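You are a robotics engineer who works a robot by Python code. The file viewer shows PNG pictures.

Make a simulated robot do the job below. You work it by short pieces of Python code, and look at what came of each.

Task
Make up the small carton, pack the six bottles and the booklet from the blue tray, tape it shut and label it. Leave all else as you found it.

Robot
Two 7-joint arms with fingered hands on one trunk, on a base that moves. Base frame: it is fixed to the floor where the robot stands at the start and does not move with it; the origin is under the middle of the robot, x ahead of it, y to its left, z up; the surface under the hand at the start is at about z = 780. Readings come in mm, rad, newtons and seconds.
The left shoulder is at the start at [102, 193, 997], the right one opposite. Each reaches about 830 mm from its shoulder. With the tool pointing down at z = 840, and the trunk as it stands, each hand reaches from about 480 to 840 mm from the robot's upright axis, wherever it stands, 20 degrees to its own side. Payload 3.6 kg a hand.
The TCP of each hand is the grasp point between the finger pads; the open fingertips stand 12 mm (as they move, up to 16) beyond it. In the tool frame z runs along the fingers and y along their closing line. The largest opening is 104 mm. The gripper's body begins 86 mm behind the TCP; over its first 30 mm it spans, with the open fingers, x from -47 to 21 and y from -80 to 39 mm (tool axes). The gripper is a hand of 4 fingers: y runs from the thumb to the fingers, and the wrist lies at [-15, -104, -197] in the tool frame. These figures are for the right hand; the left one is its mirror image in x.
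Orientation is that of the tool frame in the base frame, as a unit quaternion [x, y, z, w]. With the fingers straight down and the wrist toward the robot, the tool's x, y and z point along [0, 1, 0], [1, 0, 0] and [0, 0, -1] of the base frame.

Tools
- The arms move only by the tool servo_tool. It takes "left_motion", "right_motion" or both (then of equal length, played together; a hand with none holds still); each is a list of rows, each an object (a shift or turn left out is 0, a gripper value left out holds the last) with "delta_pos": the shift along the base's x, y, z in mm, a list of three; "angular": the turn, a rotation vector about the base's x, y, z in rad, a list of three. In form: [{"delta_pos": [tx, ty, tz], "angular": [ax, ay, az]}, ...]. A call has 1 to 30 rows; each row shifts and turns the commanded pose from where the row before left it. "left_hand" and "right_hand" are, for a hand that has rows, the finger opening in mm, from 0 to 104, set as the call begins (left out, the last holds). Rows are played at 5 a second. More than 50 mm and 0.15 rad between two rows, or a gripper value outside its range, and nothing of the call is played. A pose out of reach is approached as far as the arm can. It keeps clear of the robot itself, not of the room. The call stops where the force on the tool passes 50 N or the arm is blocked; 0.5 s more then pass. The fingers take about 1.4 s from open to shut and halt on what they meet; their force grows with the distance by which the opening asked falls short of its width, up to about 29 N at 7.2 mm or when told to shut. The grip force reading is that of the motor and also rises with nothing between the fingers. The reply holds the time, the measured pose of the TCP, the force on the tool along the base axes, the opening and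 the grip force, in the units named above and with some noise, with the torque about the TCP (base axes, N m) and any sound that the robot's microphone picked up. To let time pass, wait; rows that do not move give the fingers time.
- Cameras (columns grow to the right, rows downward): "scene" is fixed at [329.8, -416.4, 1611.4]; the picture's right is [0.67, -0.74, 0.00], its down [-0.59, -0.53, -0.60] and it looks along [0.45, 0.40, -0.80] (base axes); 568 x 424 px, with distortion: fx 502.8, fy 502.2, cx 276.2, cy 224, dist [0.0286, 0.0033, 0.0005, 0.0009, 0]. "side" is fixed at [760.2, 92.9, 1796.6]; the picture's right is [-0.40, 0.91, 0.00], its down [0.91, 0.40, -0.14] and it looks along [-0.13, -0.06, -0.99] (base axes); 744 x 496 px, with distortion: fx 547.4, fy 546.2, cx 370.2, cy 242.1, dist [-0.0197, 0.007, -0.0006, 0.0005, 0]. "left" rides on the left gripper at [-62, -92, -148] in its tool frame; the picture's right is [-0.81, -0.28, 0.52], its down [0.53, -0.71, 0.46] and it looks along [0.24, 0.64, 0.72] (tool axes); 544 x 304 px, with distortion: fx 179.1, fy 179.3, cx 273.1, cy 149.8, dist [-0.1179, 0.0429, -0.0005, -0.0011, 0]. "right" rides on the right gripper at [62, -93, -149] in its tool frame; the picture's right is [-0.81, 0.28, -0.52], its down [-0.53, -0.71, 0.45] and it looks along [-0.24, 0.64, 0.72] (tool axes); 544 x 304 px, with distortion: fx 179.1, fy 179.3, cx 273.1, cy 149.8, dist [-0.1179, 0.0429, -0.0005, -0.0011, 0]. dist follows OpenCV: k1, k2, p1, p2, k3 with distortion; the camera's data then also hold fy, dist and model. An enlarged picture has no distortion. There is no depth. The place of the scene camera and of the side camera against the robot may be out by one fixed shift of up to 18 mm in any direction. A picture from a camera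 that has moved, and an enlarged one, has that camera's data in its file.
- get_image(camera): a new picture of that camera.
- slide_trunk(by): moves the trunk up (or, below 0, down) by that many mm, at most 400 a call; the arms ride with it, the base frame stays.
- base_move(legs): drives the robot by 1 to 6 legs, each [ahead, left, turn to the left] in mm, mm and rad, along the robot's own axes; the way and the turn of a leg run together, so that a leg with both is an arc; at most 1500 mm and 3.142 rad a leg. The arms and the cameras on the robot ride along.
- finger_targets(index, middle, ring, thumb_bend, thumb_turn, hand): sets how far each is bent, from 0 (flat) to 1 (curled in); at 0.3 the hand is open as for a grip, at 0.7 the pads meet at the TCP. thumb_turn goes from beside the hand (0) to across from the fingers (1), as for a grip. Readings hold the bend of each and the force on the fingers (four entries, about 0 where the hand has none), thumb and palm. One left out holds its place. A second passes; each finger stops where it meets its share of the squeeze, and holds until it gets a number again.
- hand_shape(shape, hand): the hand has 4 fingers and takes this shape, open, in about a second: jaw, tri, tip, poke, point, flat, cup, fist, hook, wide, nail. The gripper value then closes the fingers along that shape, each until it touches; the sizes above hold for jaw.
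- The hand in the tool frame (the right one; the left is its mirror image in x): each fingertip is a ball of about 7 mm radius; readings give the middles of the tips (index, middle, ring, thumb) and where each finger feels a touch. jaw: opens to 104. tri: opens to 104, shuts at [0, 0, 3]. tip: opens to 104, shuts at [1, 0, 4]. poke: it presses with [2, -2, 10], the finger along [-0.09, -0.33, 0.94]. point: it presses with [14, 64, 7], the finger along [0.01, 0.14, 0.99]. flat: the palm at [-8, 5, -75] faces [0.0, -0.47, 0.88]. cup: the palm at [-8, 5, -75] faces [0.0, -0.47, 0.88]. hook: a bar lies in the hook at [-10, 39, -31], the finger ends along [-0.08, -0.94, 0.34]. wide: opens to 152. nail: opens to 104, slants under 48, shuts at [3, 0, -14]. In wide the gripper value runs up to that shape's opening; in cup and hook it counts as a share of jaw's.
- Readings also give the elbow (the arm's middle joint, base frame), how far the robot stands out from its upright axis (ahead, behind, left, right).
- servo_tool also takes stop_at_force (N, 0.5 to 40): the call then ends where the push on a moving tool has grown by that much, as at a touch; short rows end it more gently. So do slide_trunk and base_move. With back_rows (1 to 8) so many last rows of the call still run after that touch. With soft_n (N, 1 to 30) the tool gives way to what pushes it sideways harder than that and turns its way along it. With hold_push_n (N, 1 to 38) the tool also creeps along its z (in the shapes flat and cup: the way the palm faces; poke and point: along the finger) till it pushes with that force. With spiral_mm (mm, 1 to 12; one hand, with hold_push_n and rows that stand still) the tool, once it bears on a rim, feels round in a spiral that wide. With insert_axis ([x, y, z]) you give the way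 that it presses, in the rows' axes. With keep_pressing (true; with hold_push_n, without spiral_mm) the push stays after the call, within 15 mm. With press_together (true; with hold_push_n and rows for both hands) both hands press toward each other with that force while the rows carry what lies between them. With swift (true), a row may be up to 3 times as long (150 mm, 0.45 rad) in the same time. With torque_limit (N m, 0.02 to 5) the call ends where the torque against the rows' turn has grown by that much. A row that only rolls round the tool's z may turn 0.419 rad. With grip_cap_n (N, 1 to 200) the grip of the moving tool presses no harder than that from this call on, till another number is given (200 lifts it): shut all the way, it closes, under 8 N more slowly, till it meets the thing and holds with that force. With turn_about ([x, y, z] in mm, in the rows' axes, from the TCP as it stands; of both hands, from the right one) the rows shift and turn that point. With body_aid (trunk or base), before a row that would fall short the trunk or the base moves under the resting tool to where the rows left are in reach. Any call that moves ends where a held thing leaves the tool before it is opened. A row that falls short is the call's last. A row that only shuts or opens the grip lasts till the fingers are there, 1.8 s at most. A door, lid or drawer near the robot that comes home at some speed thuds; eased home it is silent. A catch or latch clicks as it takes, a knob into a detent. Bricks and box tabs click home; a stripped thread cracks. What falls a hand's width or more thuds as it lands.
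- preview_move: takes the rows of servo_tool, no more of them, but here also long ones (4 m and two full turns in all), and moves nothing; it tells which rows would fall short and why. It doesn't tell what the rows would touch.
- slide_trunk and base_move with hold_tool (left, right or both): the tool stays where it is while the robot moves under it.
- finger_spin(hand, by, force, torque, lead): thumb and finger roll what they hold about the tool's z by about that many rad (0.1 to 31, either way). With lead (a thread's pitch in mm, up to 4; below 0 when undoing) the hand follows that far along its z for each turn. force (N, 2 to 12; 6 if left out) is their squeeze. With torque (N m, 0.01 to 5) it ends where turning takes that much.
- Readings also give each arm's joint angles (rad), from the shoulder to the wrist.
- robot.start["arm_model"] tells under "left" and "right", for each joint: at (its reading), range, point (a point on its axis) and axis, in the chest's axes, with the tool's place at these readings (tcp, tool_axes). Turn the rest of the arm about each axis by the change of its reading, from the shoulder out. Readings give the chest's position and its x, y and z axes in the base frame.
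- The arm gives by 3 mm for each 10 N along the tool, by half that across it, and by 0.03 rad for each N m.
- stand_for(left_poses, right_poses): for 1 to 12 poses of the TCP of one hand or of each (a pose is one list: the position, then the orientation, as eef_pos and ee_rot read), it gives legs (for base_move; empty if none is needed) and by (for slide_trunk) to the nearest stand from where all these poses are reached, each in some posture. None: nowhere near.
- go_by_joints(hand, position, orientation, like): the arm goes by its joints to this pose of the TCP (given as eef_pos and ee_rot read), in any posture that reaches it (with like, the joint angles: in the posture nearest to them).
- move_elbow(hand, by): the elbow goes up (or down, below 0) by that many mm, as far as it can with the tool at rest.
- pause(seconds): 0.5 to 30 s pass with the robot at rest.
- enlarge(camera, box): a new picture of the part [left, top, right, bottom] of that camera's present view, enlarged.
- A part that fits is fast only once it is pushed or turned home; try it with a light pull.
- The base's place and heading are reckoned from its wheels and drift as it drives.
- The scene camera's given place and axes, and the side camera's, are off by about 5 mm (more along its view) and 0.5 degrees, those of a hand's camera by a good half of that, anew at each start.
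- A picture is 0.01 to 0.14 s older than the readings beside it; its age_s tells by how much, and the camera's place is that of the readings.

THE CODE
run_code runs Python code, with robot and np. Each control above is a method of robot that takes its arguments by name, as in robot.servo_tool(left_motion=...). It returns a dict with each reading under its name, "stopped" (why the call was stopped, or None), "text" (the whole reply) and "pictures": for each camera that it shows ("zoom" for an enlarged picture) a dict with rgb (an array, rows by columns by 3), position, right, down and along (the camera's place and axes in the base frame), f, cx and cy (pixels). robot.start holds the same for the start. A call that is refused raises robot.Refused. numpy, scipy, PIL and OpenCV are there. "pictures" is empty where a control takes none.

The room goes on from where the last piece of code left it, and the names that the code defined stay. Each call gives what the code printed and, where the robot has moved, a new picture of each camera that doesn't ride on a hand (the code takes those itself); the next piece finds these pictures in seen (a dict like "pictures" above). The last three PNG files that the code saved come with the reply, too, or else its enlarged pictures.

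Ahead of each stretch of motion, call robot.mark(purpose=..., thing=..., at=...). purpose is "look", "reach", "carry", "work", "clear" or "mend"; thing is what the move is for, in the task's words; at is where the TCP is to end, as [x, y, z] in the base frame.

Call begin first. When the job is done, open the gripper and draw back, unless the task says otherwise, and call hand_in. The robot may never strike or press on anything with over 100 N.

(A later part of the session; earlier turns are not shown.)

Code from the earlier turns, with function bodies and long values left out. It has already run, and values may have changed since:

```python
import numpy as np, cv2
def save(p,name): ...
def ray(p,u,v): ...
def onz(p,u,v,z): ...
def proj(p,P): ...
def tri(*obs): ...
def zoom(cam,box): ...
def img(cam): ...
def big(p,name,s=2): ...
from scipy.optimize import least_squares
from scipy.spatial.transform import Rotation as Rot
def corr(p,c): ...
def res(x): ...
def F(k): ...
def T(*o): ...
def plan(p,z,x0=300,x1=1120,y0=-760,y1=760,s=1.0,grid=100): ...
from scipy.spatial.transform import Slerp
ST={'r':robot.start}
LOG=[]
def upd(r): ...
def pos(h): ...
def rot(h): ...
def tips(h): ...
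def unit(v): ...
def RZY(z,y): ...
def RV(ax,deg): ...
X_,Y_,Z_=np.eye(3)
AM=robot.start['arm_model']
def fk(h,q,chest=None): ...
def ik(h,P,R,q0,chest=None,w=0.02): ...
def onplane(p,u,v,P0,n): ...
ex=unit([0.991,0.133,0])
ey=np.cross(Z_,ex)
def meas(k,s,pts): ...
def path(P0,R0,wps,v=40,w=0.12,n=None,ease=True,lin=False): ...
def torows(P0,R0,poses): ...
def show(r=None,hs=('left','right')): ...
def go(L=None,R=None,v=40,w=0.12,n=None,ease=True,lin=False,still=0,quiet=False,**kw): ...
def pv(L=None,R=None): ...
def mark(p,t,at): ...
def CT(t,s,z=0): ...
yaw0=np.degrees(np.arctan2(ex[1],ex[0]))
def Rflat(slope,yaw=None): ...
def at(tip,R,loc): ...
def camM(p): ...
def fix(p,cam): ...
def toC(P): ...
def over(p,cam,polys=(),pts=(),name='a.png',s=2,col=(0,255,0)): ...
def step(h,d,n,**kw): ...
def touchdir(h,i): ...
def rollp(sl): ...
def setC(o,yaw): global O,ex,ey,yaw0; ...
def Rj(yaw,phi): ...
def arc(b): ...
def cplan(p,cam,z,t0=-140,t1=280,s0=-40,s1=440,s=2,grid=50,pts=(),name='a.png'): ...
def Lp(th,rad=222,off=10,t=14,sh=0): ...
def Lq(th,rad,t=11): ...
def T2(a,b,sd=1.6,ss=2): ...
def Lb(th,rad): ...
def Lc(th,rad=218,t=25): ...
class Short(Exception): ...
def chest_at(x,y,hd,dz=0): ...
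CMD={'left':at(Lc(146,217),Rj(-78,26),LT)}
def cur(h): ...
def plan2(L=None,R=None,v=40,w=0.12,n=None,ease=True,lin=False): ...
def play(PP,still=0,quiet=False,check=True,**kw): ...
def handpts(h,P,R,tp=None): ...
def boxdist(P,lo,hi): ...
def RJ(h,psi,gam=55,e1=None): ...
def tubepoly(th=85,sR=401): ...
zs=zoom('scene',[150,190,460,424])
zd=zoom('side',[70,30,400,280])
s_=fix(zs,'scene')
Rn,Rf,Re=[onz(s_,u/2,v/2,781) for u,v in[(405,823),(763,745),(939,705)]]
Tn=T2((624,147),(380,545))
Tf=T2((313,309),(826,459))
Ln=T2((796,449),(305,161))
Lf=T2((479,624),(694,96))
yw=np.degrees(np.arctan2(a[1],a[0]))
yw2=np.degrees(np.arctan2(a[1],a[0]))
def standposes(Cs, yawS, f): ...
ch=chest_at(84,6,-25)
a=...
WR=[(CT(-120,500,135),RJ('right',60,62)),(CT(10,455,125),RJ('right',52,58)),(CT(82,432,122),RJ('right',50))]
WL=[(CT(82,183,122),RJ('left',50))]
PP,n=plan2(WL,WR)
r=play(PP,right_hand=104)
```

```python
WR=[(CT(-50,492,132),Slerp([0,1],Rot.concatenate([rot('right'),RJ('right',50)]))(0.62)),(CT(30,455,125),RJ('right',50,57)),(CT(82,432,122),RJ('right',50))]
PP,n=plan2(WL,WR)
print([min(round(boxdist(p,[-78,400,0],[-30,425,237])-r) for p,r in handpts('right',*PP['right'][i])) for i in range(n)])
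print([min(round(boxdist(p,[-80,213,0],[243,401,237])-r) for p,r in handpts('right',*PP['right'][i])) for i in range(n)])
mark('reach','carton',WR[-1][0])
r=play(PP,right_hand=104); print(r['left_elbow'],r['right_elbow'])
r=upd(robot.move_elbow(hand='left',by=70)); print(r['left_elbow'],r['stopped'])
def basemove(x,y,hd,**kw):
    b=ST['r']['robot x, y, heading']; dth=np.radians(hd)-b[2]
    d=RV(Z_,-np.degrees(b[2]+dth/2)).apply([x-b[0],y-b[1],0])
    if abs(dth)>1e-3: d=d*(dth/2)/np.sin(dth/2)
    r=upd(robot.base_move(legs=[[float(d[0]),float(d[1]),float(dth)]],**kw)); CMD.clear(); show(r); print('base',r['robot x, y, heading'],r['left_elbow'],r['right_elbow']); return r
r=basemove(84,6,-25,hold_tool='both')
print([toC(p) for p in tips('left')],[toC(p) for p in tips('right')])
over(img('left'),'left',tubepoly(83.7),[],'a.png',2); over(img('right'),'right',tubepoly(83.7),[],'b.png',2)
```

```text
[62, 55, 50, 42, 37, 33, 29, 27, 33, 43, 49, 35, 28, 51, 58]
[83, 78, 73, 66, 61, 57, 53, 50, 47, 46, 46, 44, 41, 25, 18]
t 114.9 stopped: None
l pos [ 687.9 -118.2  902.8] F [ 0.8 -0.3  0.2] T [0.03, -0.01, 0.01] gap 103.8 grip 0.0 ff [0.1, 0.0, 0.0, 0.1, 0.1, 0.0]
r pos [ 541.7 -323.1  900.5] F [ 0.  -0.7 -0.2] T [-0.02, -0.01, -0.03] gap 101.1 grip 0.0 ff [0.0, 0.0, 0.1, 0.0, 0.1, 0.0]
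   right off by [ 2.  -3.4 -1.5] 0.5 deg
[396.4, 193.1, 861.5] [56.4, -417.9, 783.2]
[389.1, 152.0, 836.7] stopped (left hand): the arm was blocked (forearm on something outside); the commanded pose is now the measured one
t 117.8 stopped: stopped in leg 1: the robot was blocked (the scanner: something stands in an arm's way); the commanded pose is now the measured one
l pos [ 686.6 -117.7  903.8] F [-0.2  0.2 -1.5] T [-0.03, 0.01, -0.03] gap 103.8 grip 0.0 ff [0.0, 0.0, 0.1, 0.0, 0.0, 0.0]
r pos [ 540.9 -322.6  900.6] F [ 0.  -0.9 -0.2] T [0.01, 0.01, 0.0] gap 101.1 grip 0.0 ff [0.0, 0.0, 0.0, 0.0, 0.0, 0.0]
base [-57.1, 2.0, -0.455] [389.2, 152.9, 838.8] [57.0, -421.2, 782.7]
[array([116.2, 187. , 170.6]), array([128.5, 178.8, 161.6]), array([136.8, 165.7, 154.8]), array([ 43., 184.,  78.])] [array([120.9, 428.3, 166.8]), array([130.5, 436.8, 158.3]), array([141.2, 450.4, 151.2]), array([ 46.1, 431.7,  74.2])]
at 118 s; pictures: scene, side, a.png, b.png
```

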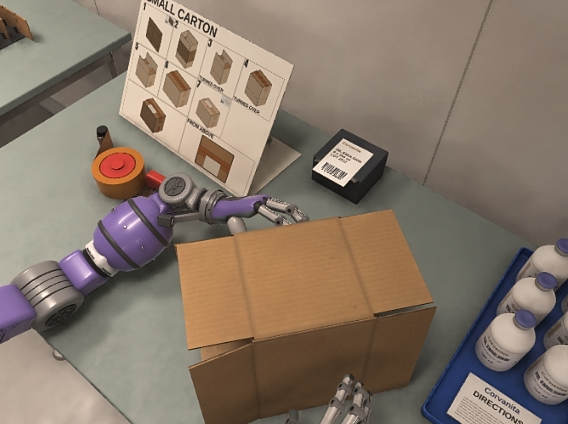

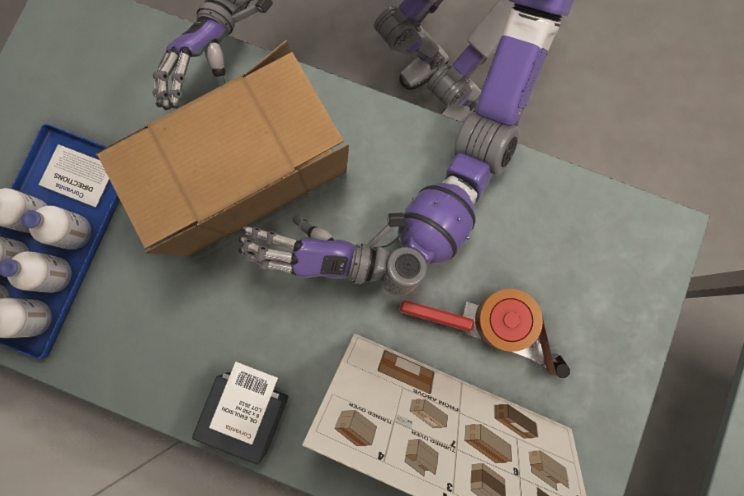

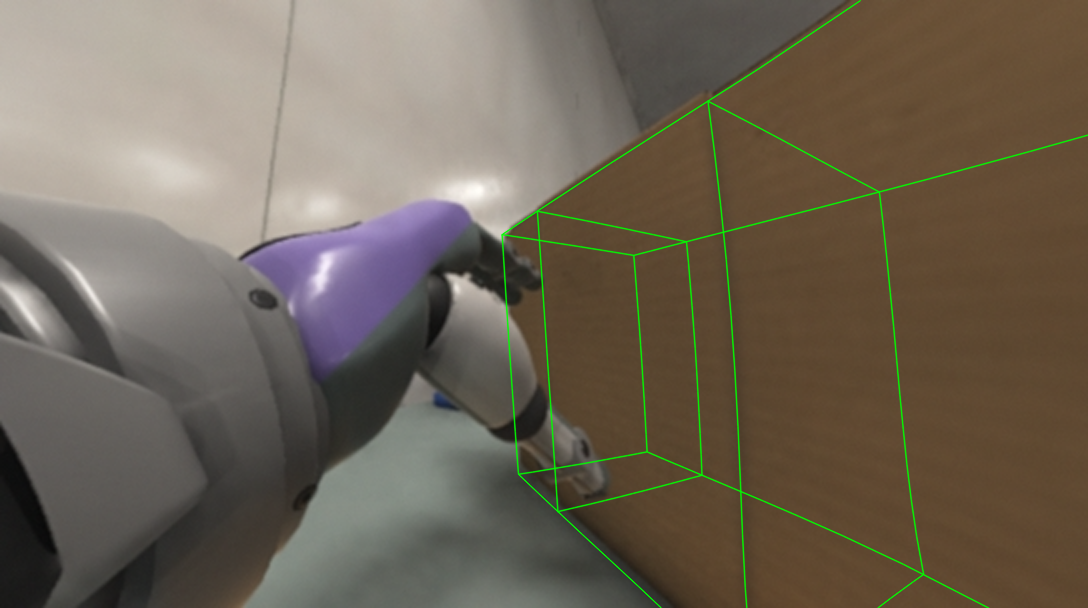

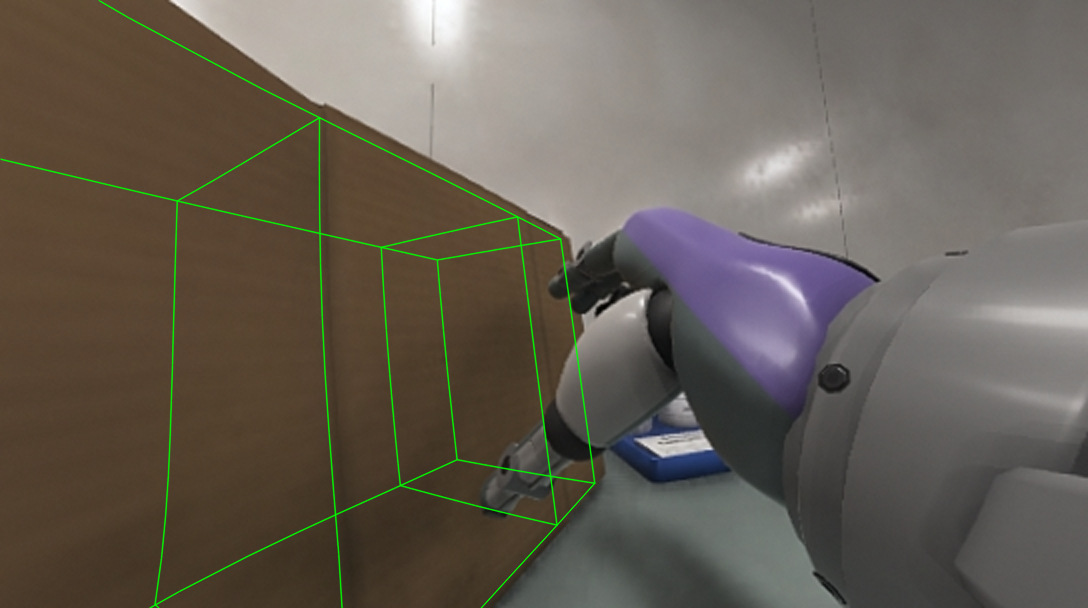

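```python
for L in LOG[-3:]: print(L['t'],L['left_joint angles'],L['left_elbow'],L['right_joint angles'],L['chest position'])
print(LOG[-2]['text'][-900:])
def selfmotion(h,ds):
    q=np.array(ST['r'][h+'_joint angles']); P,R,pts=fk(h,q); S,E,Wr=pts[1],pts[3],pts[5]; ax=unit(Wr-S)
    for sgn in(1,-1):
        qq=q.copy()
        for d in ds:
            E2=S+RV(ax,sgn*d).apply(E-S)
            def f(x):
                p,r,pt=fk(h,x); return np.r_[(p-P),(r*R.inv()).as_rotvec()*200,(pt[3]-E2)*0.3]
            qq=least_squares(f,qq).x; print(sgn*d,np.round(qq,2).tolist(),fk(h,qq)[2][3])
selfmotion('left',[10,20,40,60])
```

```text
114.9 [1.588, 0.653, -0.469, 0.949, 2.416, -0.942, -0.906] [396.4, 193.1, 861.5] [1.295, 0.506, -0.593, 1.792, 0.283, -0.307, 1.051] [20.8, -35.8, 1008.3]
116.2 [1.532, 0.463, -0.03, 0.948, 1.943, -1.119, -0.763] [389.1, 152.0, 836.7] [1.293, 0.504, -0.592, 1.796, 0.281, -0.309, 1.051] [20.4, -36.0, 1008.4]
117.8 [1.532, 0.466, -0.035, 0.948, 1.948, -1.117, -0.763] [389.2, 152.9, 838.8] [1.293, 0.504, -0.592, 1.796, 0.281, -0.309, 1.051] [20.8, -35.7, 1008.4]
.534, 0.544, 0.14]
right_contact_force: [-0.3, 0.3, -0.5]
right_wrist_torque: [-0.01, -0.02, -0.03]
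right_finger_gap: 101.1
right_grasp_force: 0.1
right_shape: jaw
right_bend: [0.31, 0.3, 0.3, 0.29, 0.97]
right_finger forces: [0.0, 0.0, 0.1, 0.0, 0.2, 0.0]
right_fingertips: [[5.3, 58.6, 3.0], [-10.1, 58.4, 3.4], [-28.3, 60.1, -0.4], [0.2, -60.4, 1.9]]
right_joint angles: [1.293, 0.504, -0.592, 1.796, 0.281, -0.309, 1.051]
right_elbow: [57.0, -421.2, 782.7]
the left forearm leant on something, up to 28 N
trunk travel left (down, up): [-224.0, 312.0]
robot x, y, heading: [-57.2, 1.9, -0.455]
stands out: [790.0, 295.0, 462.0, 405.0]
chest position: [20.4, -36.0, 1008.4]
chest axes: [[0.7071, -0.3452, -0.6171], [0.439, 0.8985, 0.0004], [0.5543, -0.2712, 0.7869]]
stops so far: 1
stopped (left hand): the arm was blocked (forearm on something outside); the commanded pose is now the measured one
10 [1.54, 0.54, -0.2, 0.95, 2.12, -1.04, -0.8] [391.  171.5 845.2]
20 [1.57, 0.62, -0.37, 0.95, 2.31, -0.98, -0.86] [393.8 187.4 855.8]
40 [1.67, 0.75, -0.75, 0.95, 2.71, -0.88, -1.03] [400.5 212.4 884.2]
60 [1.85, 0.83, -1.19, 0.95, 3.16, -0.85, -1.24] [407.9 226.  919.5]
-10 [1.54, 0.39, 0.12, 0.95, 1.78, -1.2, -0.74] [387.  135.2 833. ]
-20 [1.55, 0.31, 0.27, 0.95, 1.63, -1.28, -0.73] [385.9 116.  831.7]
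-40 [1.62, 0.18, 0.57, 0.95, 1.32, -1.44, -0.74] [385.5  78.2 839. ]
-60 [1.72, 0.06, 0.87, 0.95, 1.02, -1.59, -0.81] [387.8  45.2 858.5]
at 118 s; pictures: none, as the robot has not moved
```

```python
WL=[(CT(82,200,135),RJ('left',45)),(CT(82,214.5,135),RJ('left',45))]
WR=[(CT(82,410,135),RJ('right',45)),(CT(82,392,135),RJ('right',45))]
mark('reach','carton',WR[-1][0])
r=go(L=WL,R=WR,v=7,w=0.05,still=2); print(r['left_elbow'],[toC(p) for p in tips('left')],[toC(p) for p in tips('right')])
CMD={'left':WL[-1],'right':WR[-1]}
```

```text
t 120.4 stopped: stopped in row 7 (left hand): the arm was blocked (forearm on something outside); the commanded pose is now the measured one
l pos [ 676.9 -135.3  933.9] F [ 0.1  0.1 -0.1] T [-0.01, -0.02, 0.01] gap 101.9 grip 0.2 ff [0.1, 0.0, 0.0, 0.0, 0.0, 0.0]
r pos [ 554.4 -298.2  914.9] F [-0.3 -0.5 -0.8] T [0.02, 0.01, 0.01] gap 101.1 grip 0.1 ff [0.1, 0.0, 0.0, 0.0, 0.1, 0.1]
   left off by [ 8.6  9.  18.9] 0.7 deg
   right off by [ -8.9 -10.7  -0.1] 0.6 deg
[392.9, 158.0, 840.6] [array([123.2, 207.1, 198.2]), array([133.9, 198.7, 187.8]), array([141.7, 185.6, 180.5]), array([ 42.1, 203.9, 111.2])] [array([121.3, 401.2, 177.8]), array([130.1, 409.6, 168.3]), array([140.1, 423. , 160.2]), array([ 38.3, 404.7,  92.4])]
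at 120 s; hardest press of base, trunk or arm so far: 53 N; pictures: scene, side
```

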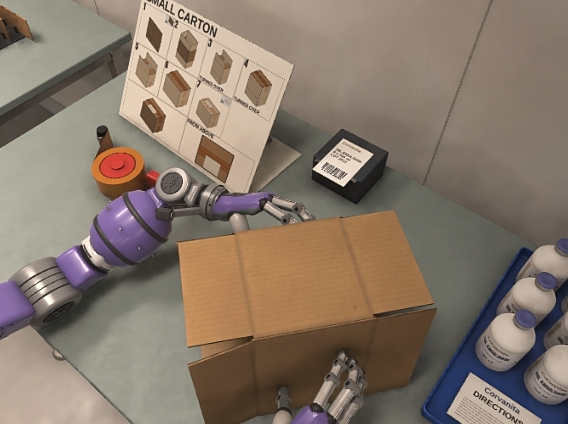

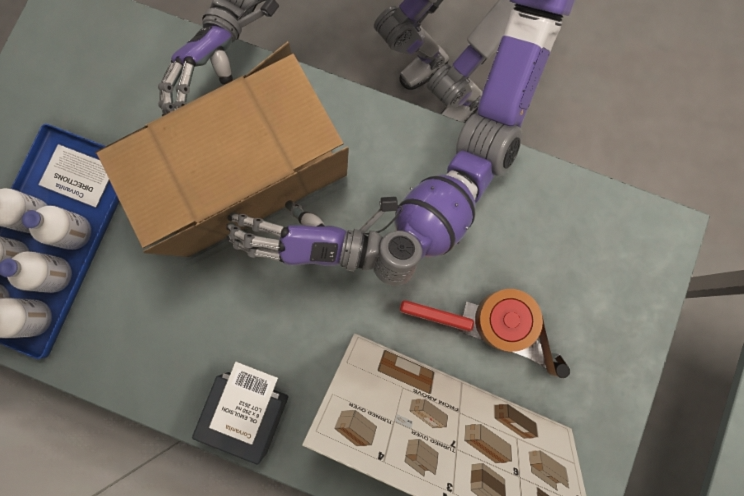

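```python
CMD.clear()
print(ST['r']['text'][-700:])
def jac(h,q,chest=None):
    m=AM[h]; P,R,pts=fk(h,q,chest); J=np.zeros((6,7))
    for i in range(7):
        dq=q.copy(); dq[i]+=1e-4; p,r,_=fk(h,dq,chest); J[:3,i]=(p-P)/1e-4; J[3:,i]=(r*R.inv()).as_rotvec()/1e-4*200
    return P,R,pts,J
def simarm(h,poses,q0=None,chest=None):
    q=np.array(ST['r'][h+'_joint angles'] if q0 is None else q0,float); rg=np.array(AM[h]['range']); out=[]
    for P,R in poses:
        for it in range(6):
            p,r,pts,J=jac(h,q,chest); e=np.r_[P-p,(R*r.inv()).as_rotvec()*200]
            if np.linalg.norm(e)<0.3: break
            W=np.ones(7)
            for _ in range(3):
                Jw=J*W; dq=W*(Jw.T@np.linalg.solve(Jw@Jw.T+25*np.eye(6),e))
                bad=((q+dq<rg[:,0])|(q+dq>rg[:,1]))&(W>0)
                if not bad.any(): break
                W[bad]=0
            q=np.clip(q+dq,rg[:,0],rg[:,1])
        p,r,pts=fk(h,q,chest); out.append((q.copy(),pts,np.linalg.norm(P-p)))
    return out
# compare with what the robot did between logged readings
for i in range(1,len(LOG)):
    a,b=LOG[i-1],LOG[i]
    for h in('left','right'):
        if np.linalg.norm(np.array(a[h+'_eef_pos'])-b[h+'_eef_pos'])>90 and np.allclose(a['robot x, y, heading'],b['robot x, y, heading'],atol=1):
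            ch=(np.array(a['chest position']),np.array(a['chest axes']).T)
            ps=path(np.array(a[h+'_eef_pos']),Rot.from_quat(a[h+'_ee_rot']),[(b[h+'_eef_pos'],Rot.from_quat(b[h+'_ee_rot']))],30,0.1)
            o=simarm(h,ps,a[h+'_joint angles'],ch); print(b['t'],h,'sim',o[-1][1][3],'real',b[h+'_elbow'])
selfmotion('left',[15,30,45,60])
```

```text
-0.593, 1.81, 0.288, -0.475, 1.073]
right_elbow: [83.3, -405.6, 787.9]
left joints allow a turn about the tool's z of: [0.524, -2.443]
right joints allow a turn about the tool's z of: [2.094, -5.411]
the left forearm leant on something, up to 53 N
trunk travel left (down, up): [-224.0, 312.0]
robot x, y, heading: [-57.1, 2.0, -0.455]
stands out: [790.0, 295.0, 453.0, 378.0]
chest position: [21.0, -35.5, 1008.4]
chest axes: [[0.7069, -0.3453, -0.6173], [0.4388, 0.8986, -0.0001], [0.5547, -0.2708, 0.7867]]
hardest press of base, trunk or arm so far: 53 N
stops so far: 3
stopped in row 7 (left hand): the arm was blocked (forearm on something outside); the commanded pose is now the measured one
3.4 left sim [413.2 214.6 967.3] real [414.6, 216.7, 983.5]
15.1 right sim [ 110.8 -504.8  991.5] real [111.4, -507.4, 994.2]
21.6 left sim [402.8 120.6 949.8] real [401.8, 121.9, 945.7]
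40.6 right sim [ 125.8 -505.4  987.4] real [125.9, -505.0, 986.3]
43.8 left sim [394.7 303.6 967.5] real [397.5, 302.0, 972.7]
58.9 left sim [391.6 288.9 924.3] real [390.6, 284.1, 915.5]
63.3 right sim [ 215.7 -475.7  928.4] real [217.2, -475.9, 927.5]
71.0 left sim [ 385.9  138.3 1114.3] real [392.2, 142.3, 1104.2]
75.0 left sim [ 383.7  296.8 1076.3] real [387.4, 296.8, 1070.5]
83.4 left sim [315.7 412.7 926.7] real [313.5, 409.4, 929.9]
83.4 right sim [ 287.  -416.7  877.8] real [290.7, -417.4, 883.1]
97.4 left sim [ 425.   192.5 1010.8] real [430.2, 187.6, 998.2]
102.7 left sim [ 427.6  111.  1042.9] real [428.0, 109.0, 1046.2]
107.0 left sim [407.9 240.3 947.6] real [408.6, 236.8, 936.4]
110.4 left sim [406.2 184.8 885.3] real [404.4, 175.6, 874.6]
110.4 right sim [  -4.2 -523.7 1014. ] real [13.5, -522.2, 977.3]
114.9 right sim [  59.6 -407.8  774.2] real [56.4, -417.9, 783.2]
15 [1.58, 0.62, -0.34, 1.09, 2.12, -0.92, -0.61] [395.8 187.4 859.3]
30 [1.66, 0.73, -0.62, 1.09, 2.42, -0.81, -0.72] [400.5 211.3 882.9]
45 [1.79, 0.82, -0.94, 1.09, 2.77, -0.74, -0.9] [405.4 228.1 912. ]
60 [1.96, 0.88, -1.3, 1.09, 3.15, -0.71, -1.1] [409.9 236.8 944.4]
-15 [1.55, 0.36, 0.13, 1.09, 1.63, -1.18, -0.51] [387.9 125.5 834.2]
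-30 [1.58, 0.23, 0.35, 1.09, 1.41, -1.32, -0.52] [385.3  91.7 834.4]
-45 [1.64, 0.12, 0.56, 1.09, 1.2, -1.46, -0.55] [383.7  59.  843.3]
-60 [1.72, 0.01, 0.79, 1.09, 0.98, -1.58, -0.62] [383.5  29.7 860.4]
at 120 s; hardest press of base, trunk or arm so far: 53 N; pictures: none, as the robot has not moved
```

```python
def tableclear(h,poses,q0=None,chest=None):
    o=simarm(h,poses,q0,chest); m=1e9
    for q,pts,e in o:
        for a,b in((pts[1],pts[3]),(pts[3],pts[5])):
            for f in np.linspace(0,1,7):
                p=a+f*(b-a); edge=352-0.04*p[1]
                m=min(m,np.hypot(max(0,edge-p[0]),max(0,p[2]-780))-58)
    return m,o
_play=play
def play(PP,still=0,quiet=False,check=True,minclear=18,**kw):
    if check:
        for h,p in PP.items():
            m,o=tableclear(h,p)
            if m<minclear: print(h,'arm too near the table',round(m)); raise Short('table')
    return _play(PP,still,quiet,check,**kw)
mark('mend','carton',pos('left'))
r=upd(robot.slide_trunk(by=80,hold_tool='both')); show(r)
print(r['left_elbow'],r['right_elbow'],r['chest position'],r['chest axes'],r['left_joint angles'],r['right_joint angles']); print(r['text'][-400:])
```

```text
t 122.2 stopped: None
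l pos [ 676.7 -134.4  933.8] F [ 0.4  1.  -1.1] T [0.01, 0.01, -0.01] gap 104.0 grip 0.1 ff [0.1, 0.1, 0.1, 0.0, 0.1, 0.0]
r pos [ 554.9 -297.5  914.6] F [-1.1  0.   0.2] T [0.0, 0.0, -0.01] gap 101.1 grip 0.0 ff [0.0, 0.0, 0.0, 0.0, 0.0, 0.0]
[375.7, 145.5, 912.2] [59.2, -378.6, 841.1] [7.0, -27.9, 1083.7] [[0.7437, -0.3633, -0.5612], [0.4389, 0.8985, 0.0], [0.5042, -0.2463, 0.8277]] [1.473, 0.412, -0.068, 0.833, 1.918, -1.107, -0.815] [1.189, 0.386, -0.623, 1.634, 0.216, -0.246, 1.061]
0.386, -0.623, 1.634, 0.216, -0.246, 1.061]
right_elbow: [59.2, -378.6, 841.1]
trunk travel left (down, up): [-304.0, 232.0]
robot x, y, heading: [-57.1, 2.0, -0.455]
stands out: [790.0, 284.0, 441.0, 369.0]
chest position: [7.0, -27.9, 1083.7]
chest axes: [[0.7437, -0.3633, -0.5612], [0.4389, 0.8985, 0.0], [0.5042, -0.2463, 0.8277]]
hardest press of base, trunk or arm so far: 53 N
stops so far: 3
at 122 s; hardest press of base, trunk or arm so far: 53 N; pictures: scene, side
```

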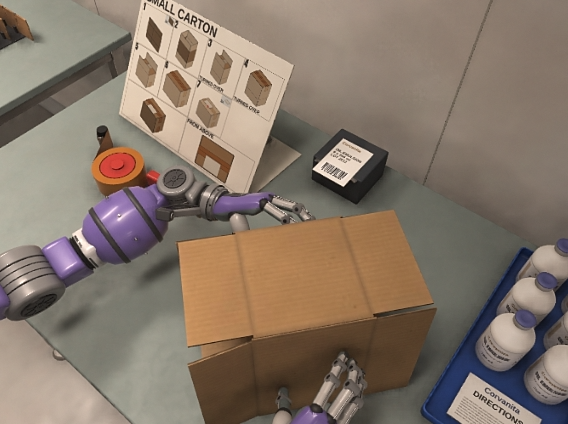

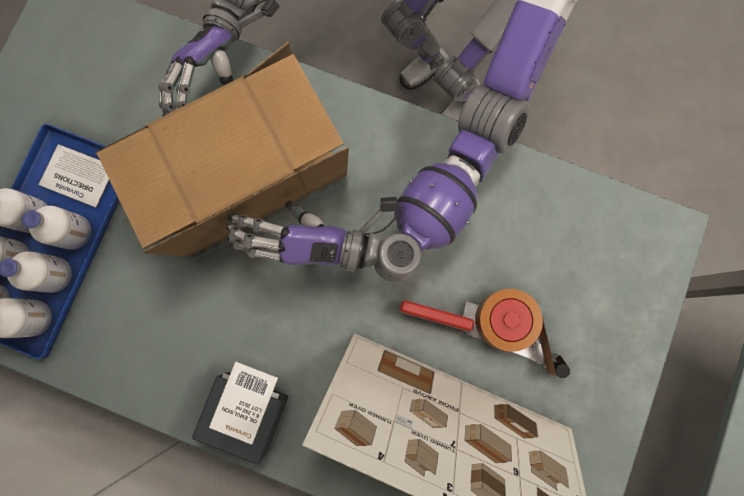

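```python
WL=[(CT(82,203,142),RJ('left',45)),(CT(82,214.5,140),RJ('left',45))]
WR=[(CT(82,403,139),RJ('right',45)),(CT(82,392,140),RJ('right',45))]
mark('reach','carton',WR[-1][0])
r=go(L=WL,R=WR,v=6,w=0.05,still=2); print(r['left_elbow'],[toC(p) for p in tips('left')],[toC(p) for p in tips('right')])
```

```text
t 124.0 stopped: None
l pos [ 673.  -141.1  921.4] F [7.1 9.5 0.2] T [-0.18, 0.28, 0.29] gap 96.6 grip 0.1 ff [9.7, 0.0, 0.1, 0.0, 3.1, 0.0]
r pos [ 561.4 -292.9  920.2] F [ -8.5 -10.4  -0.5] T [0.13, -0.13, -0.16] gap 101.5 grip 0.0 ff [8.6, 0.0, 0.0, 0.1, 4.5, 0.1]
   left_mean force [7.61, 9.03, 1.18]
   left_touch [[-6.6, 66.8, 4.6], None, None, [-3.6, -66.3, 6.9]]
   right_mean force [-8.21, -9.52, -0.09]
   right_touch [[9.1, 65.6, 6.8], None, None, [1.3, -64.5, 7.2]]
   left off by [4.7 3.2 1.4] 1.0 deg
   right off by [-1.9 -5.4  0.2] 0.6 deg
[368.6, 144.3, 902.6] [array([126.7, 210.7, 186.3]), array([134.4, 204.5, 174.9]), array([141.9, 191.4, 167.2]), array([ 40.7, 210.5,  98.3])] [array([126.3, 395.1, 183.7]), array([132.7, 401.5, 173.3]), array([142.6, 415.2, 165.3]), array([ 41.8, 396.6,  96.3])]
at 124 s; hardest press of base, trunk or arm so far: 53 N; pictures: scene, side
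```

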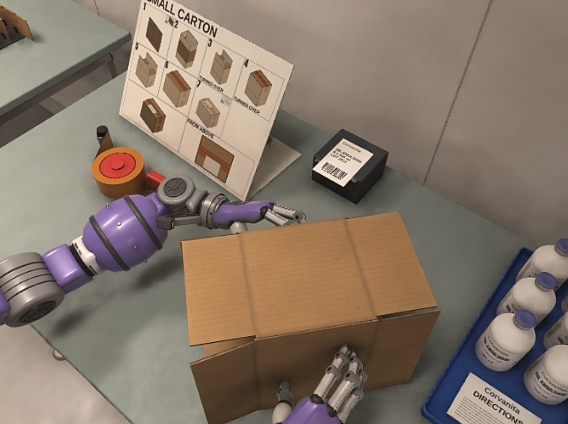

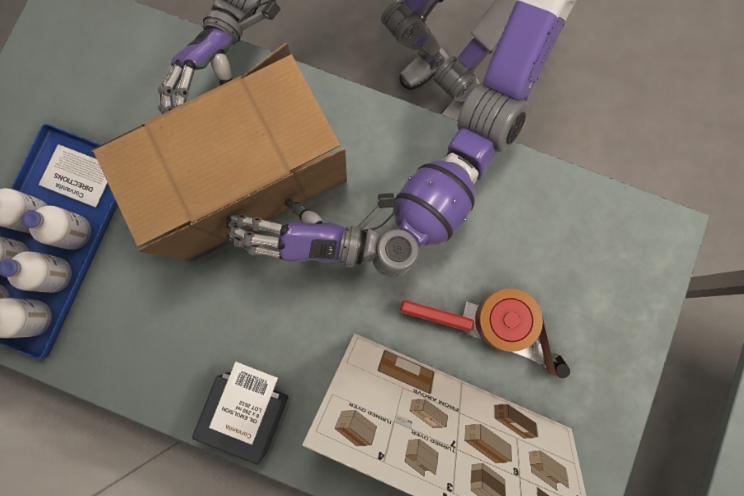

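```python
G={h:CMD[h] for h in('left','right')}; C0=CT(82,304,118); ey0=ey.copy(); ex0=ex.copy(); yawA=yaw0
def rel2w(p):
    b=ST['r']['robot x, y, heading']; return np.array([b[0],b[1],0])+RV(Z_,np.degrees(b[2])).apply([p[0],p[1],0])
def w2rel(p):
    b=ST['r']['robot x, y, heading']; return RV(Z_,-np.degrees(b[2])).apply(np.array(p)-[b[0],b[1],0])
sm=lambda x:(lambda y:y*y*(3-2*y))(np.clip(x,0,1))
def stand(f,Cs,yawS):
    g=sm((f-0.05)/0.9); ang=np.radians(90*g); e=sm((f-0.08)/0.92)
    Rm=RV(Z_,(yawS-yawA)*e)*RV(ey0,90*g)
    low=163*np.sin(ang)+119*np.cos(ang)
    C=C0+(Cs-[C0[0],C0[1],0])*e; C[2]=779+low+24*sm(f/0.12)
    return C,Rm
Cs=rel2w((515,25)); yawS=7; print(Cs)
n=24; fs=np.arange(1,n+1)/n
PP={h:[(lambda C,Rm:(C+Rm.apply(G[h][0]-C0),Rm*G[h][1]))(*stand(f,Cs,yawS)) for f in fs] for h in G}
for h in G:
    m,o=tableclear(h,PP[h]); print(h,'clear',round(m))
    for q,pts,e in o[3::4]: print('  ',np.round(q,2).tolist(),pts[3],pts[5],round(e,1))
rows={h:torows(*cur(h),p) for h,p in PP.items()}; print([max(np.linalg.norm(x['angular']) for x in rows[h]) for h in G])
print(robot.preview_move(left_motion=rows['left'],right_motion=rows['right'])['text'])
```

```text
[ 416.5 -202.     0. ]
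left clear 63
   [1.43, 0.45, -0.12, 1.05, 1.84, -1.01, -0.55] [369.7 157.8 903.7] [641.3  78.4 964.4] 0.0
   [1.4, 0.67, -0.31, 1.46, 1.54, -0.89, 0.24] [367.9 216.7 918.9] [ 586.9   75.1 1044.6] 0.0
   [1.5, 0.82, -0.43, 1.78, 1.28, -1.14, 1.09] [374.4 250.8 955.9] [ 521.4   63.2 1120.3] 0.0
   [1.52, 0.87, -0.45, 1.98, 1.3, -1.42, 1.67] [373.  263.  965.4] [ 468.9   54.4 1141.7] 0.0
   [1.41, 0.91, -0.43, 2.16, 1.36, -1.49, 2.07] [358.7 280.3 953.3] [ 428.6   55.5 1121.7] 0.2
   [1.35, 0.93, -0.41, 2.25, 1.35, -1.48, 2.23] [350.9 289.4 948.2] [ 405.1   57.2 1112.3] 0.0
right clear 88
   [1.3, 0.41, -0.66, 1.69, 0.32, -0.42, 1.09] [  77.7 -395.9  864.3] [ 344.1 -343.   964.3] 0.0
   [1.58, 0.58, -0.8, 1.7, 0.86, -0.63, 1.09] [  83.7 -450.3  937.3] [ 343.  -379.2 1044.5] 0.0
   [1.83, 0.59, -0.85, 1.47, 1.5, -0.99, 0.88] [ 105.7 -462.4  999.7] [ 366.7 -428.8 1120.3] 0.0
   [1.98, 0.45, -0.9, 1.08, 1.76, -1.44, 0.76] [ 146.8 -438.7 1036.6] [ 415.7 -458.6 1141.8] 0.0
   [2.06, 0.3, -0.99, 0.75, 1.82, -1.74, 0.65] [ 181.9 -403.6 1055.1] [ 458.  -459.4 1121.7] 0.0
   [2.07, 0.25, -1.01, 0.66, 1.82, -1.82, 0.6] [ 190.7 -392.1 1057.7] [ 468.  -454.7 1112.4] 0.0
[np.float64(0.120198337634334), np.float64(0.12019833763433417)]
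every row is in reach
left fingertips at the last pose, as now bent (base frame): [[472.0, -111.0, 926.0], [460.0, -103.0, 916.0], [451.0, -91.0, 907.0], [387.0, -117.0, 1007.0]]
right fingertips at the last pose, as now bent (base frame): [[489.0, -276.0, 929.0], [482.0, -286.0, 917.0], [476.0, -300.0, 908.0], [408.0, -290.0, 1010.0]]
at 126 s; hardest press of base, trunk or arm so far: 53 N; pictures: scene, side
```

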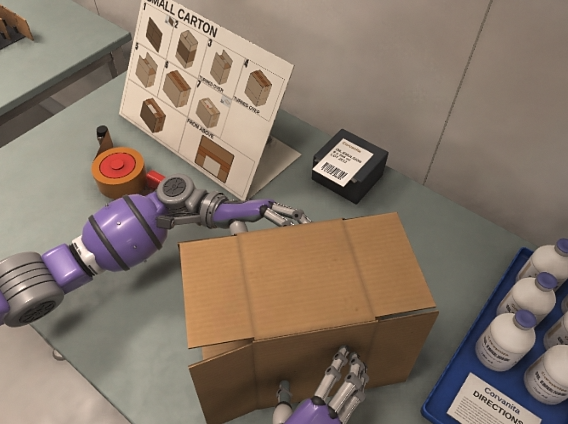

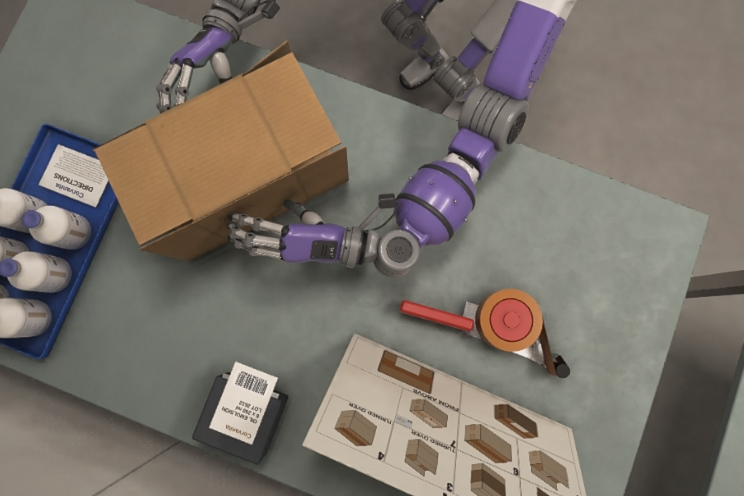

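```python
mark('carry','carton',PP['right'][-1][0])
r=play(PP,still=1)
big(img('left'),'a.png',1.6); big(img('right'),'b.png',1.6)
```

```text
t 132.6 stopped: None
l pos [ 429.2 -104.   963.7] F [-2.5 18.8 -0.8] T [0.4, 0.04, 0.38] gap 89.8 grip 0.1 ff [14.8, 0.0, 0.0, 0.1, 4.8, 0.0]
r pos [ 450.9 -296.9  967.6] F [  2.6 -19.7  -0.4] T [-0.41, -0.06, -0.47] gap 90.5 grip 0.0 ff [15.1, 0.0, 0.1, 0.0, 4.4, 0.1]
   left_touch [[-10.1, 58.6, 8.3], None, None, [-3.0, -61.5, 7.8]]
   right_touch [[8.7, 58.7, 9.0], None, None, [2.9, -62.4, 8.1]]
   left off by [ 1.8  6.5 -2.3] 1.4 deg
   right off by [  1.8 -10.3   1.6] 2.1 deg
at 133 s; hardest press of base, trunk or arm so far: 53 N; pictures: scene, side, a.png, b.png
```

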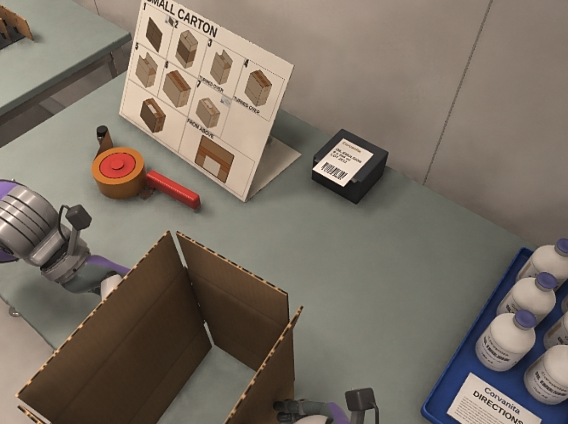

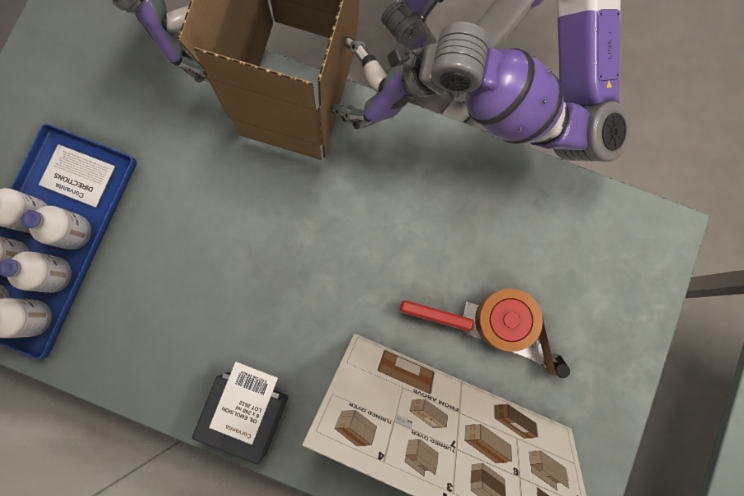

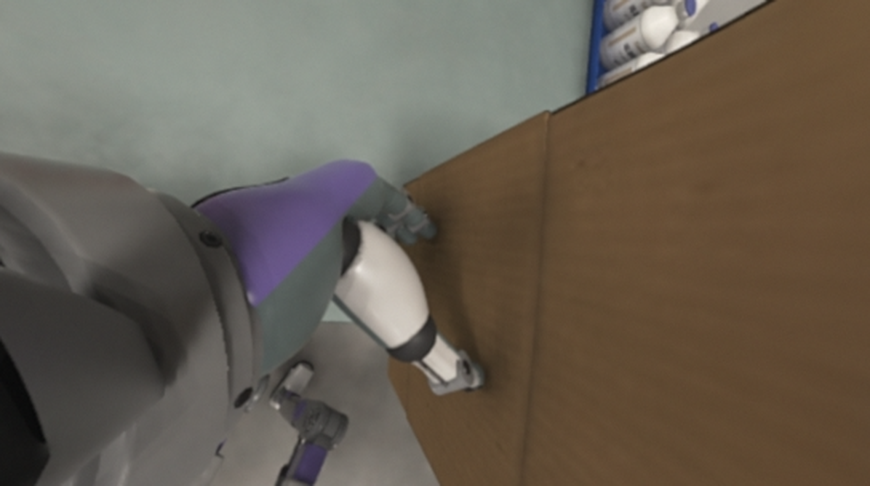

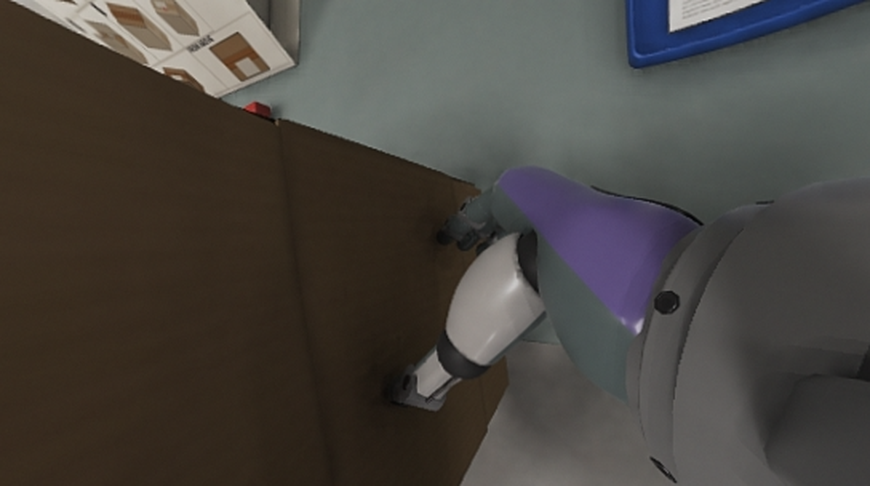

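```python
b=ST['r']['robot x, y, heading']; saveC={h:CMD[h] for h in CMD}; off={h:CMD[h][0]-pos(h) for h in CMD}
mark('carry','carton',pos('right')+[160,35,0])
r=basemove(b[0]+160,b[1]+35,np.degrees(b[2]))
print(r['text'][-300:])
zs=zoom('scene',[100,150,420,424]); big(zs,'a.png',2)
zd=zoom('side',[130,0,400,240]); big(zd,'b.png',1.6)
```

```text
t 139.5 stopped: None
l pos [594.9 -65.9 963.5] F [-1.8 19.9 -0.4] T [0.5, 0.04, 0.45] gap 89.9 grip 0.0 ff [15.9, 0.1, 0.1, 0.0, 4.3, 0.1]
r pos [ 617.8 -258.8  965.8] F [  1.8 -19.8  -1.1] T [-0.45, -0.08, -0.45] gap 90.4 grip 0.1 ff [15.8, 0.1, 0.1, 0.0, 4.2, 0.0]
   left_touch [[-10.5, 59.8, 9.9], None, None, [-3.4, -62.0, 7.9]]
   right_touch [[8.5, 59.4, 9.0], None, None, [3.7, -62.6, 8.2]]
base [109.0, 38.1, -0.451] [512.1, 325.2, 945.2] [357.3, -355.2, 1057.1]
p): [-302.0, 234.0]
robot x, y, heading: [109.0, 38.1, -0.451]
stands out: [728.0, 283.0, 515.0, 319.0]
chest position: [171.1, 6.8, 1082.9]
chest axes: [[0.7451, -0.3597, -0.5616], [0.4345, 0.9007, -0.0003], [0.5059, -0.2438, 0.8274]]
hardest press of base, trunk or arm so far: 53 N
stops so far: 3
at 140 s; hardest press of base, trunk or arm so far: 53 N; pictures: scene, side, a.png, b.png
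```

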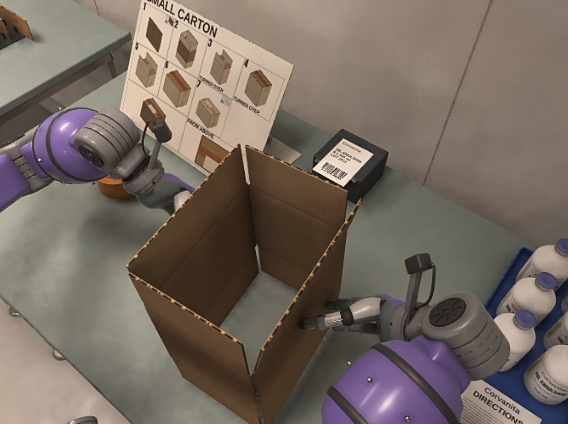

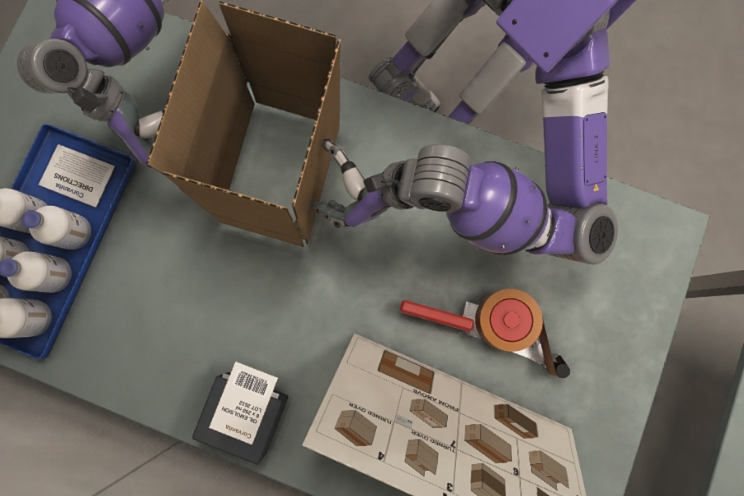

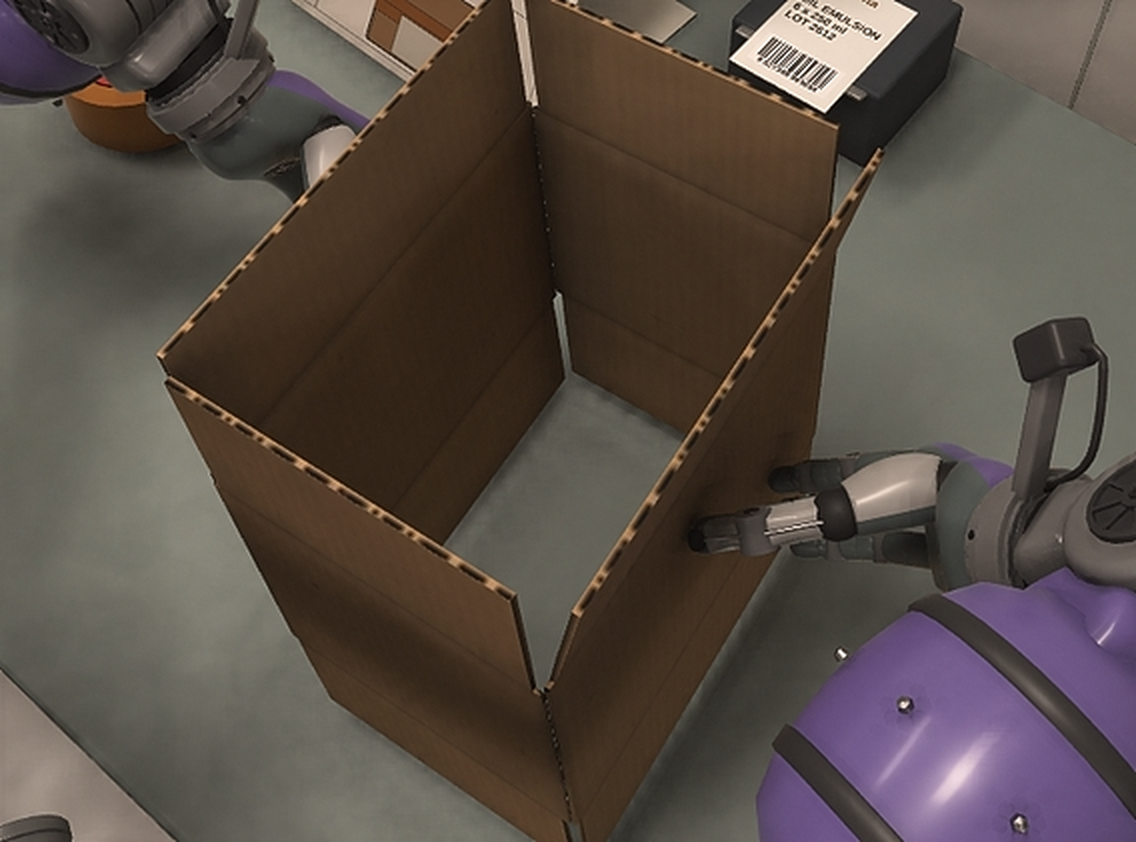

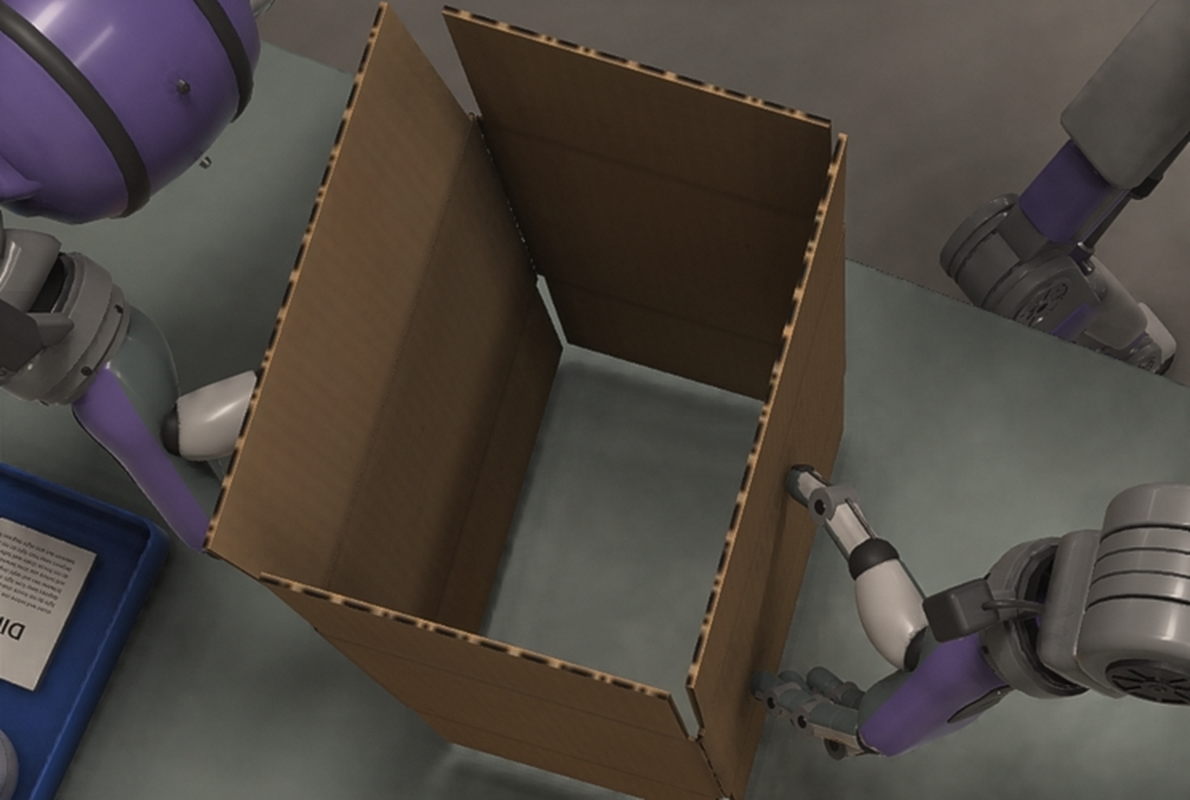

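```python
s_=fix(zs,'scene'); d_=fix(zd,'side')
for n_,a,b in[('NR',(383,3),(575,614)),('FR',(207,549),(879,151)),('NL',(844,135),(160,356)),('near short R',(444,9),(514,595)),('near short L',(829,123),(168,381))]: print(n_,T2(a,b))
mark('carry','carton',pos('right')+[0,0,-23])
rows=[{'delta_pos':[0,0,-5]}]*3+[{'delta_pos':[0,0,-2]}]*7
r=upd(robot.servo_tool(left_motion=rows,right_motion=rows,stop_at_force=2.5)); show(r)
```

```text
NR (array([ 475.3, -275.6, 1125.7]), [0.8, 0.8])
FR (array([ 699. , -235.7, 1129.9]), [0.4, 0.4])
NL (array([ 449.3,  -90.3, 1118.7]), [1.0, 1.0])
near short R (array([ 467.1, -254.7, 1122.7]), [1.5, 1.5])
near short L (array([ 445.4,  -98.7, 1115.1]), [0.9, 0.9])
t 142.2 stopped: stopped in row 5 (left hand): the force on the tool changed by as much as was asked; the commanded pose now lies on the row's line, as far along as the tool got
l pos [593.1 -63.2 948.4] F [-0.8  7.1  0.1] T [0.23, 0.07, 0.28] gap 92.5 grip 0.1 ff [7.3, 0.1, 0.0, 0.1, 0.0, 0.0]
r pos [ 616.  -264.6  953.3] F [ 1.  -8.   0.1] T [-0.28, -0.01, -0.29] gap 92.1 grip 0.1 ff [7.1, 0.0, 0.0, 0.1, 0.0, 0.0]
   left_touch [[-12.7, 52.0, 11.8], None, None, None]
   right_touch [[13.9, 53.1, 11.4], None, None, None]
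at 142 s; hardest press of base, trunk or arm so far: 53 N; pictures: scene, side
```

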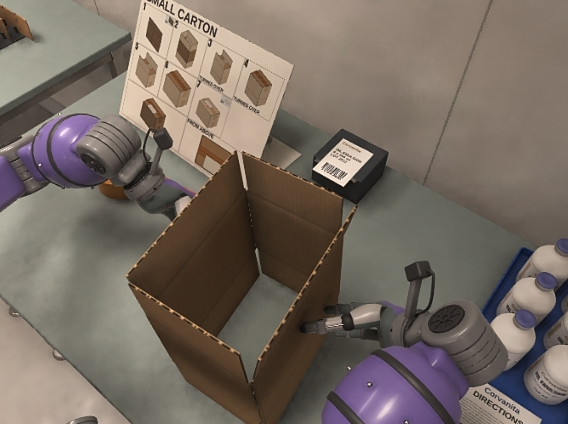

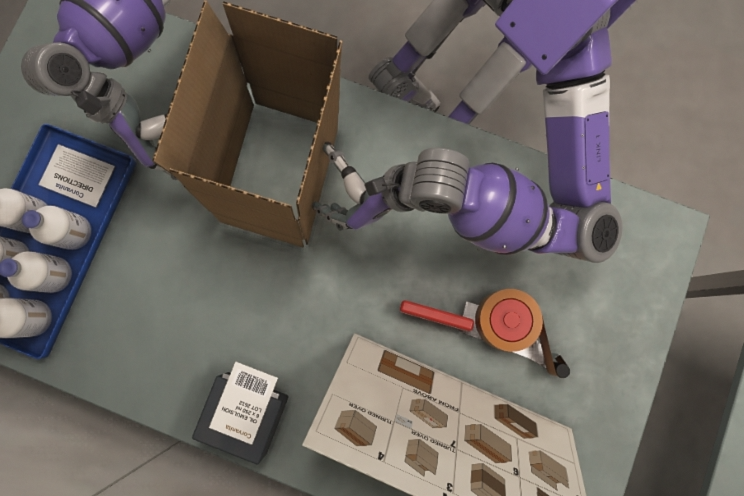

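```python
nn=RV(Z_,8).apply(Y_)
mark('clear','carton',pos('right')-nn*30)
WL=[(pos('left')+[0,0,-3]+nn*2,None),(pos('left')+[0,0,-5]+nn*12,None),(pos('left')+nn*32+[0,0,6],None)]
WR=[(pos('right')+[0,0,-6]-nn*2,None),(pos('right')+[0,0,-9]-nn*12,None),(pos('right')-nn*32+[0,0,2],None)]
r=go(L=WL,R=WR,v=6,still=2)
zs=zoom('scene',[100,130,420,424]); big(zs,'a.png',2)
zd=zoom('side',[130,0,400,260]); big(zd,'b.png',1.6)
```

```text
right hand would fall short: row 8 (row 8: the arm is stretched; short by 4.0 mm and 0.0 rad; the last pose is in reach with the trunk moved by -50.0 mm; with body_aid the robot looks for a place from which the rows are in reach)
left fingertips at the last pose, as now bent (base frame): [[626.0, -38.0, 924.0], [622.0, -25.0, 905.0], [613.0, -13.0, 897.0], [549.0, -43.0, 996.0]]
right fingertips at the last pose, as now bent (base frame): [[655.0, -280.0, 921.0], [654.0, -293.0, 904.0], [647.0, -306.0, 896.0], [579.0, -292.0, 996.0]]
Traceback (most recent call last):
  File "code68", line 6, in <module>
    r=go(L=WL,R=WR,v=6,still=2)
  File "code13", line 45, in go
    PP,n=plan2(L,R,v,w,n,ease,lin); return play(PP,still,quiet,**kw)
                                           ~~~~^^^^^^^^^^^^^^^^^^^^^
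  File "code62", line 16, in play
    return _play(PP,still,quiet,check,**kw)
  File "code52", line 14, in play
    if 'every row is in reach' not in t: print(t); raise Short('preview')
                                                   ^^^^^^^^^^^^^^^^^^^^^^
Short: preview
at 143 s; hardest press of base, trunk or arm so far: 53 N; pictures: scene, side
```

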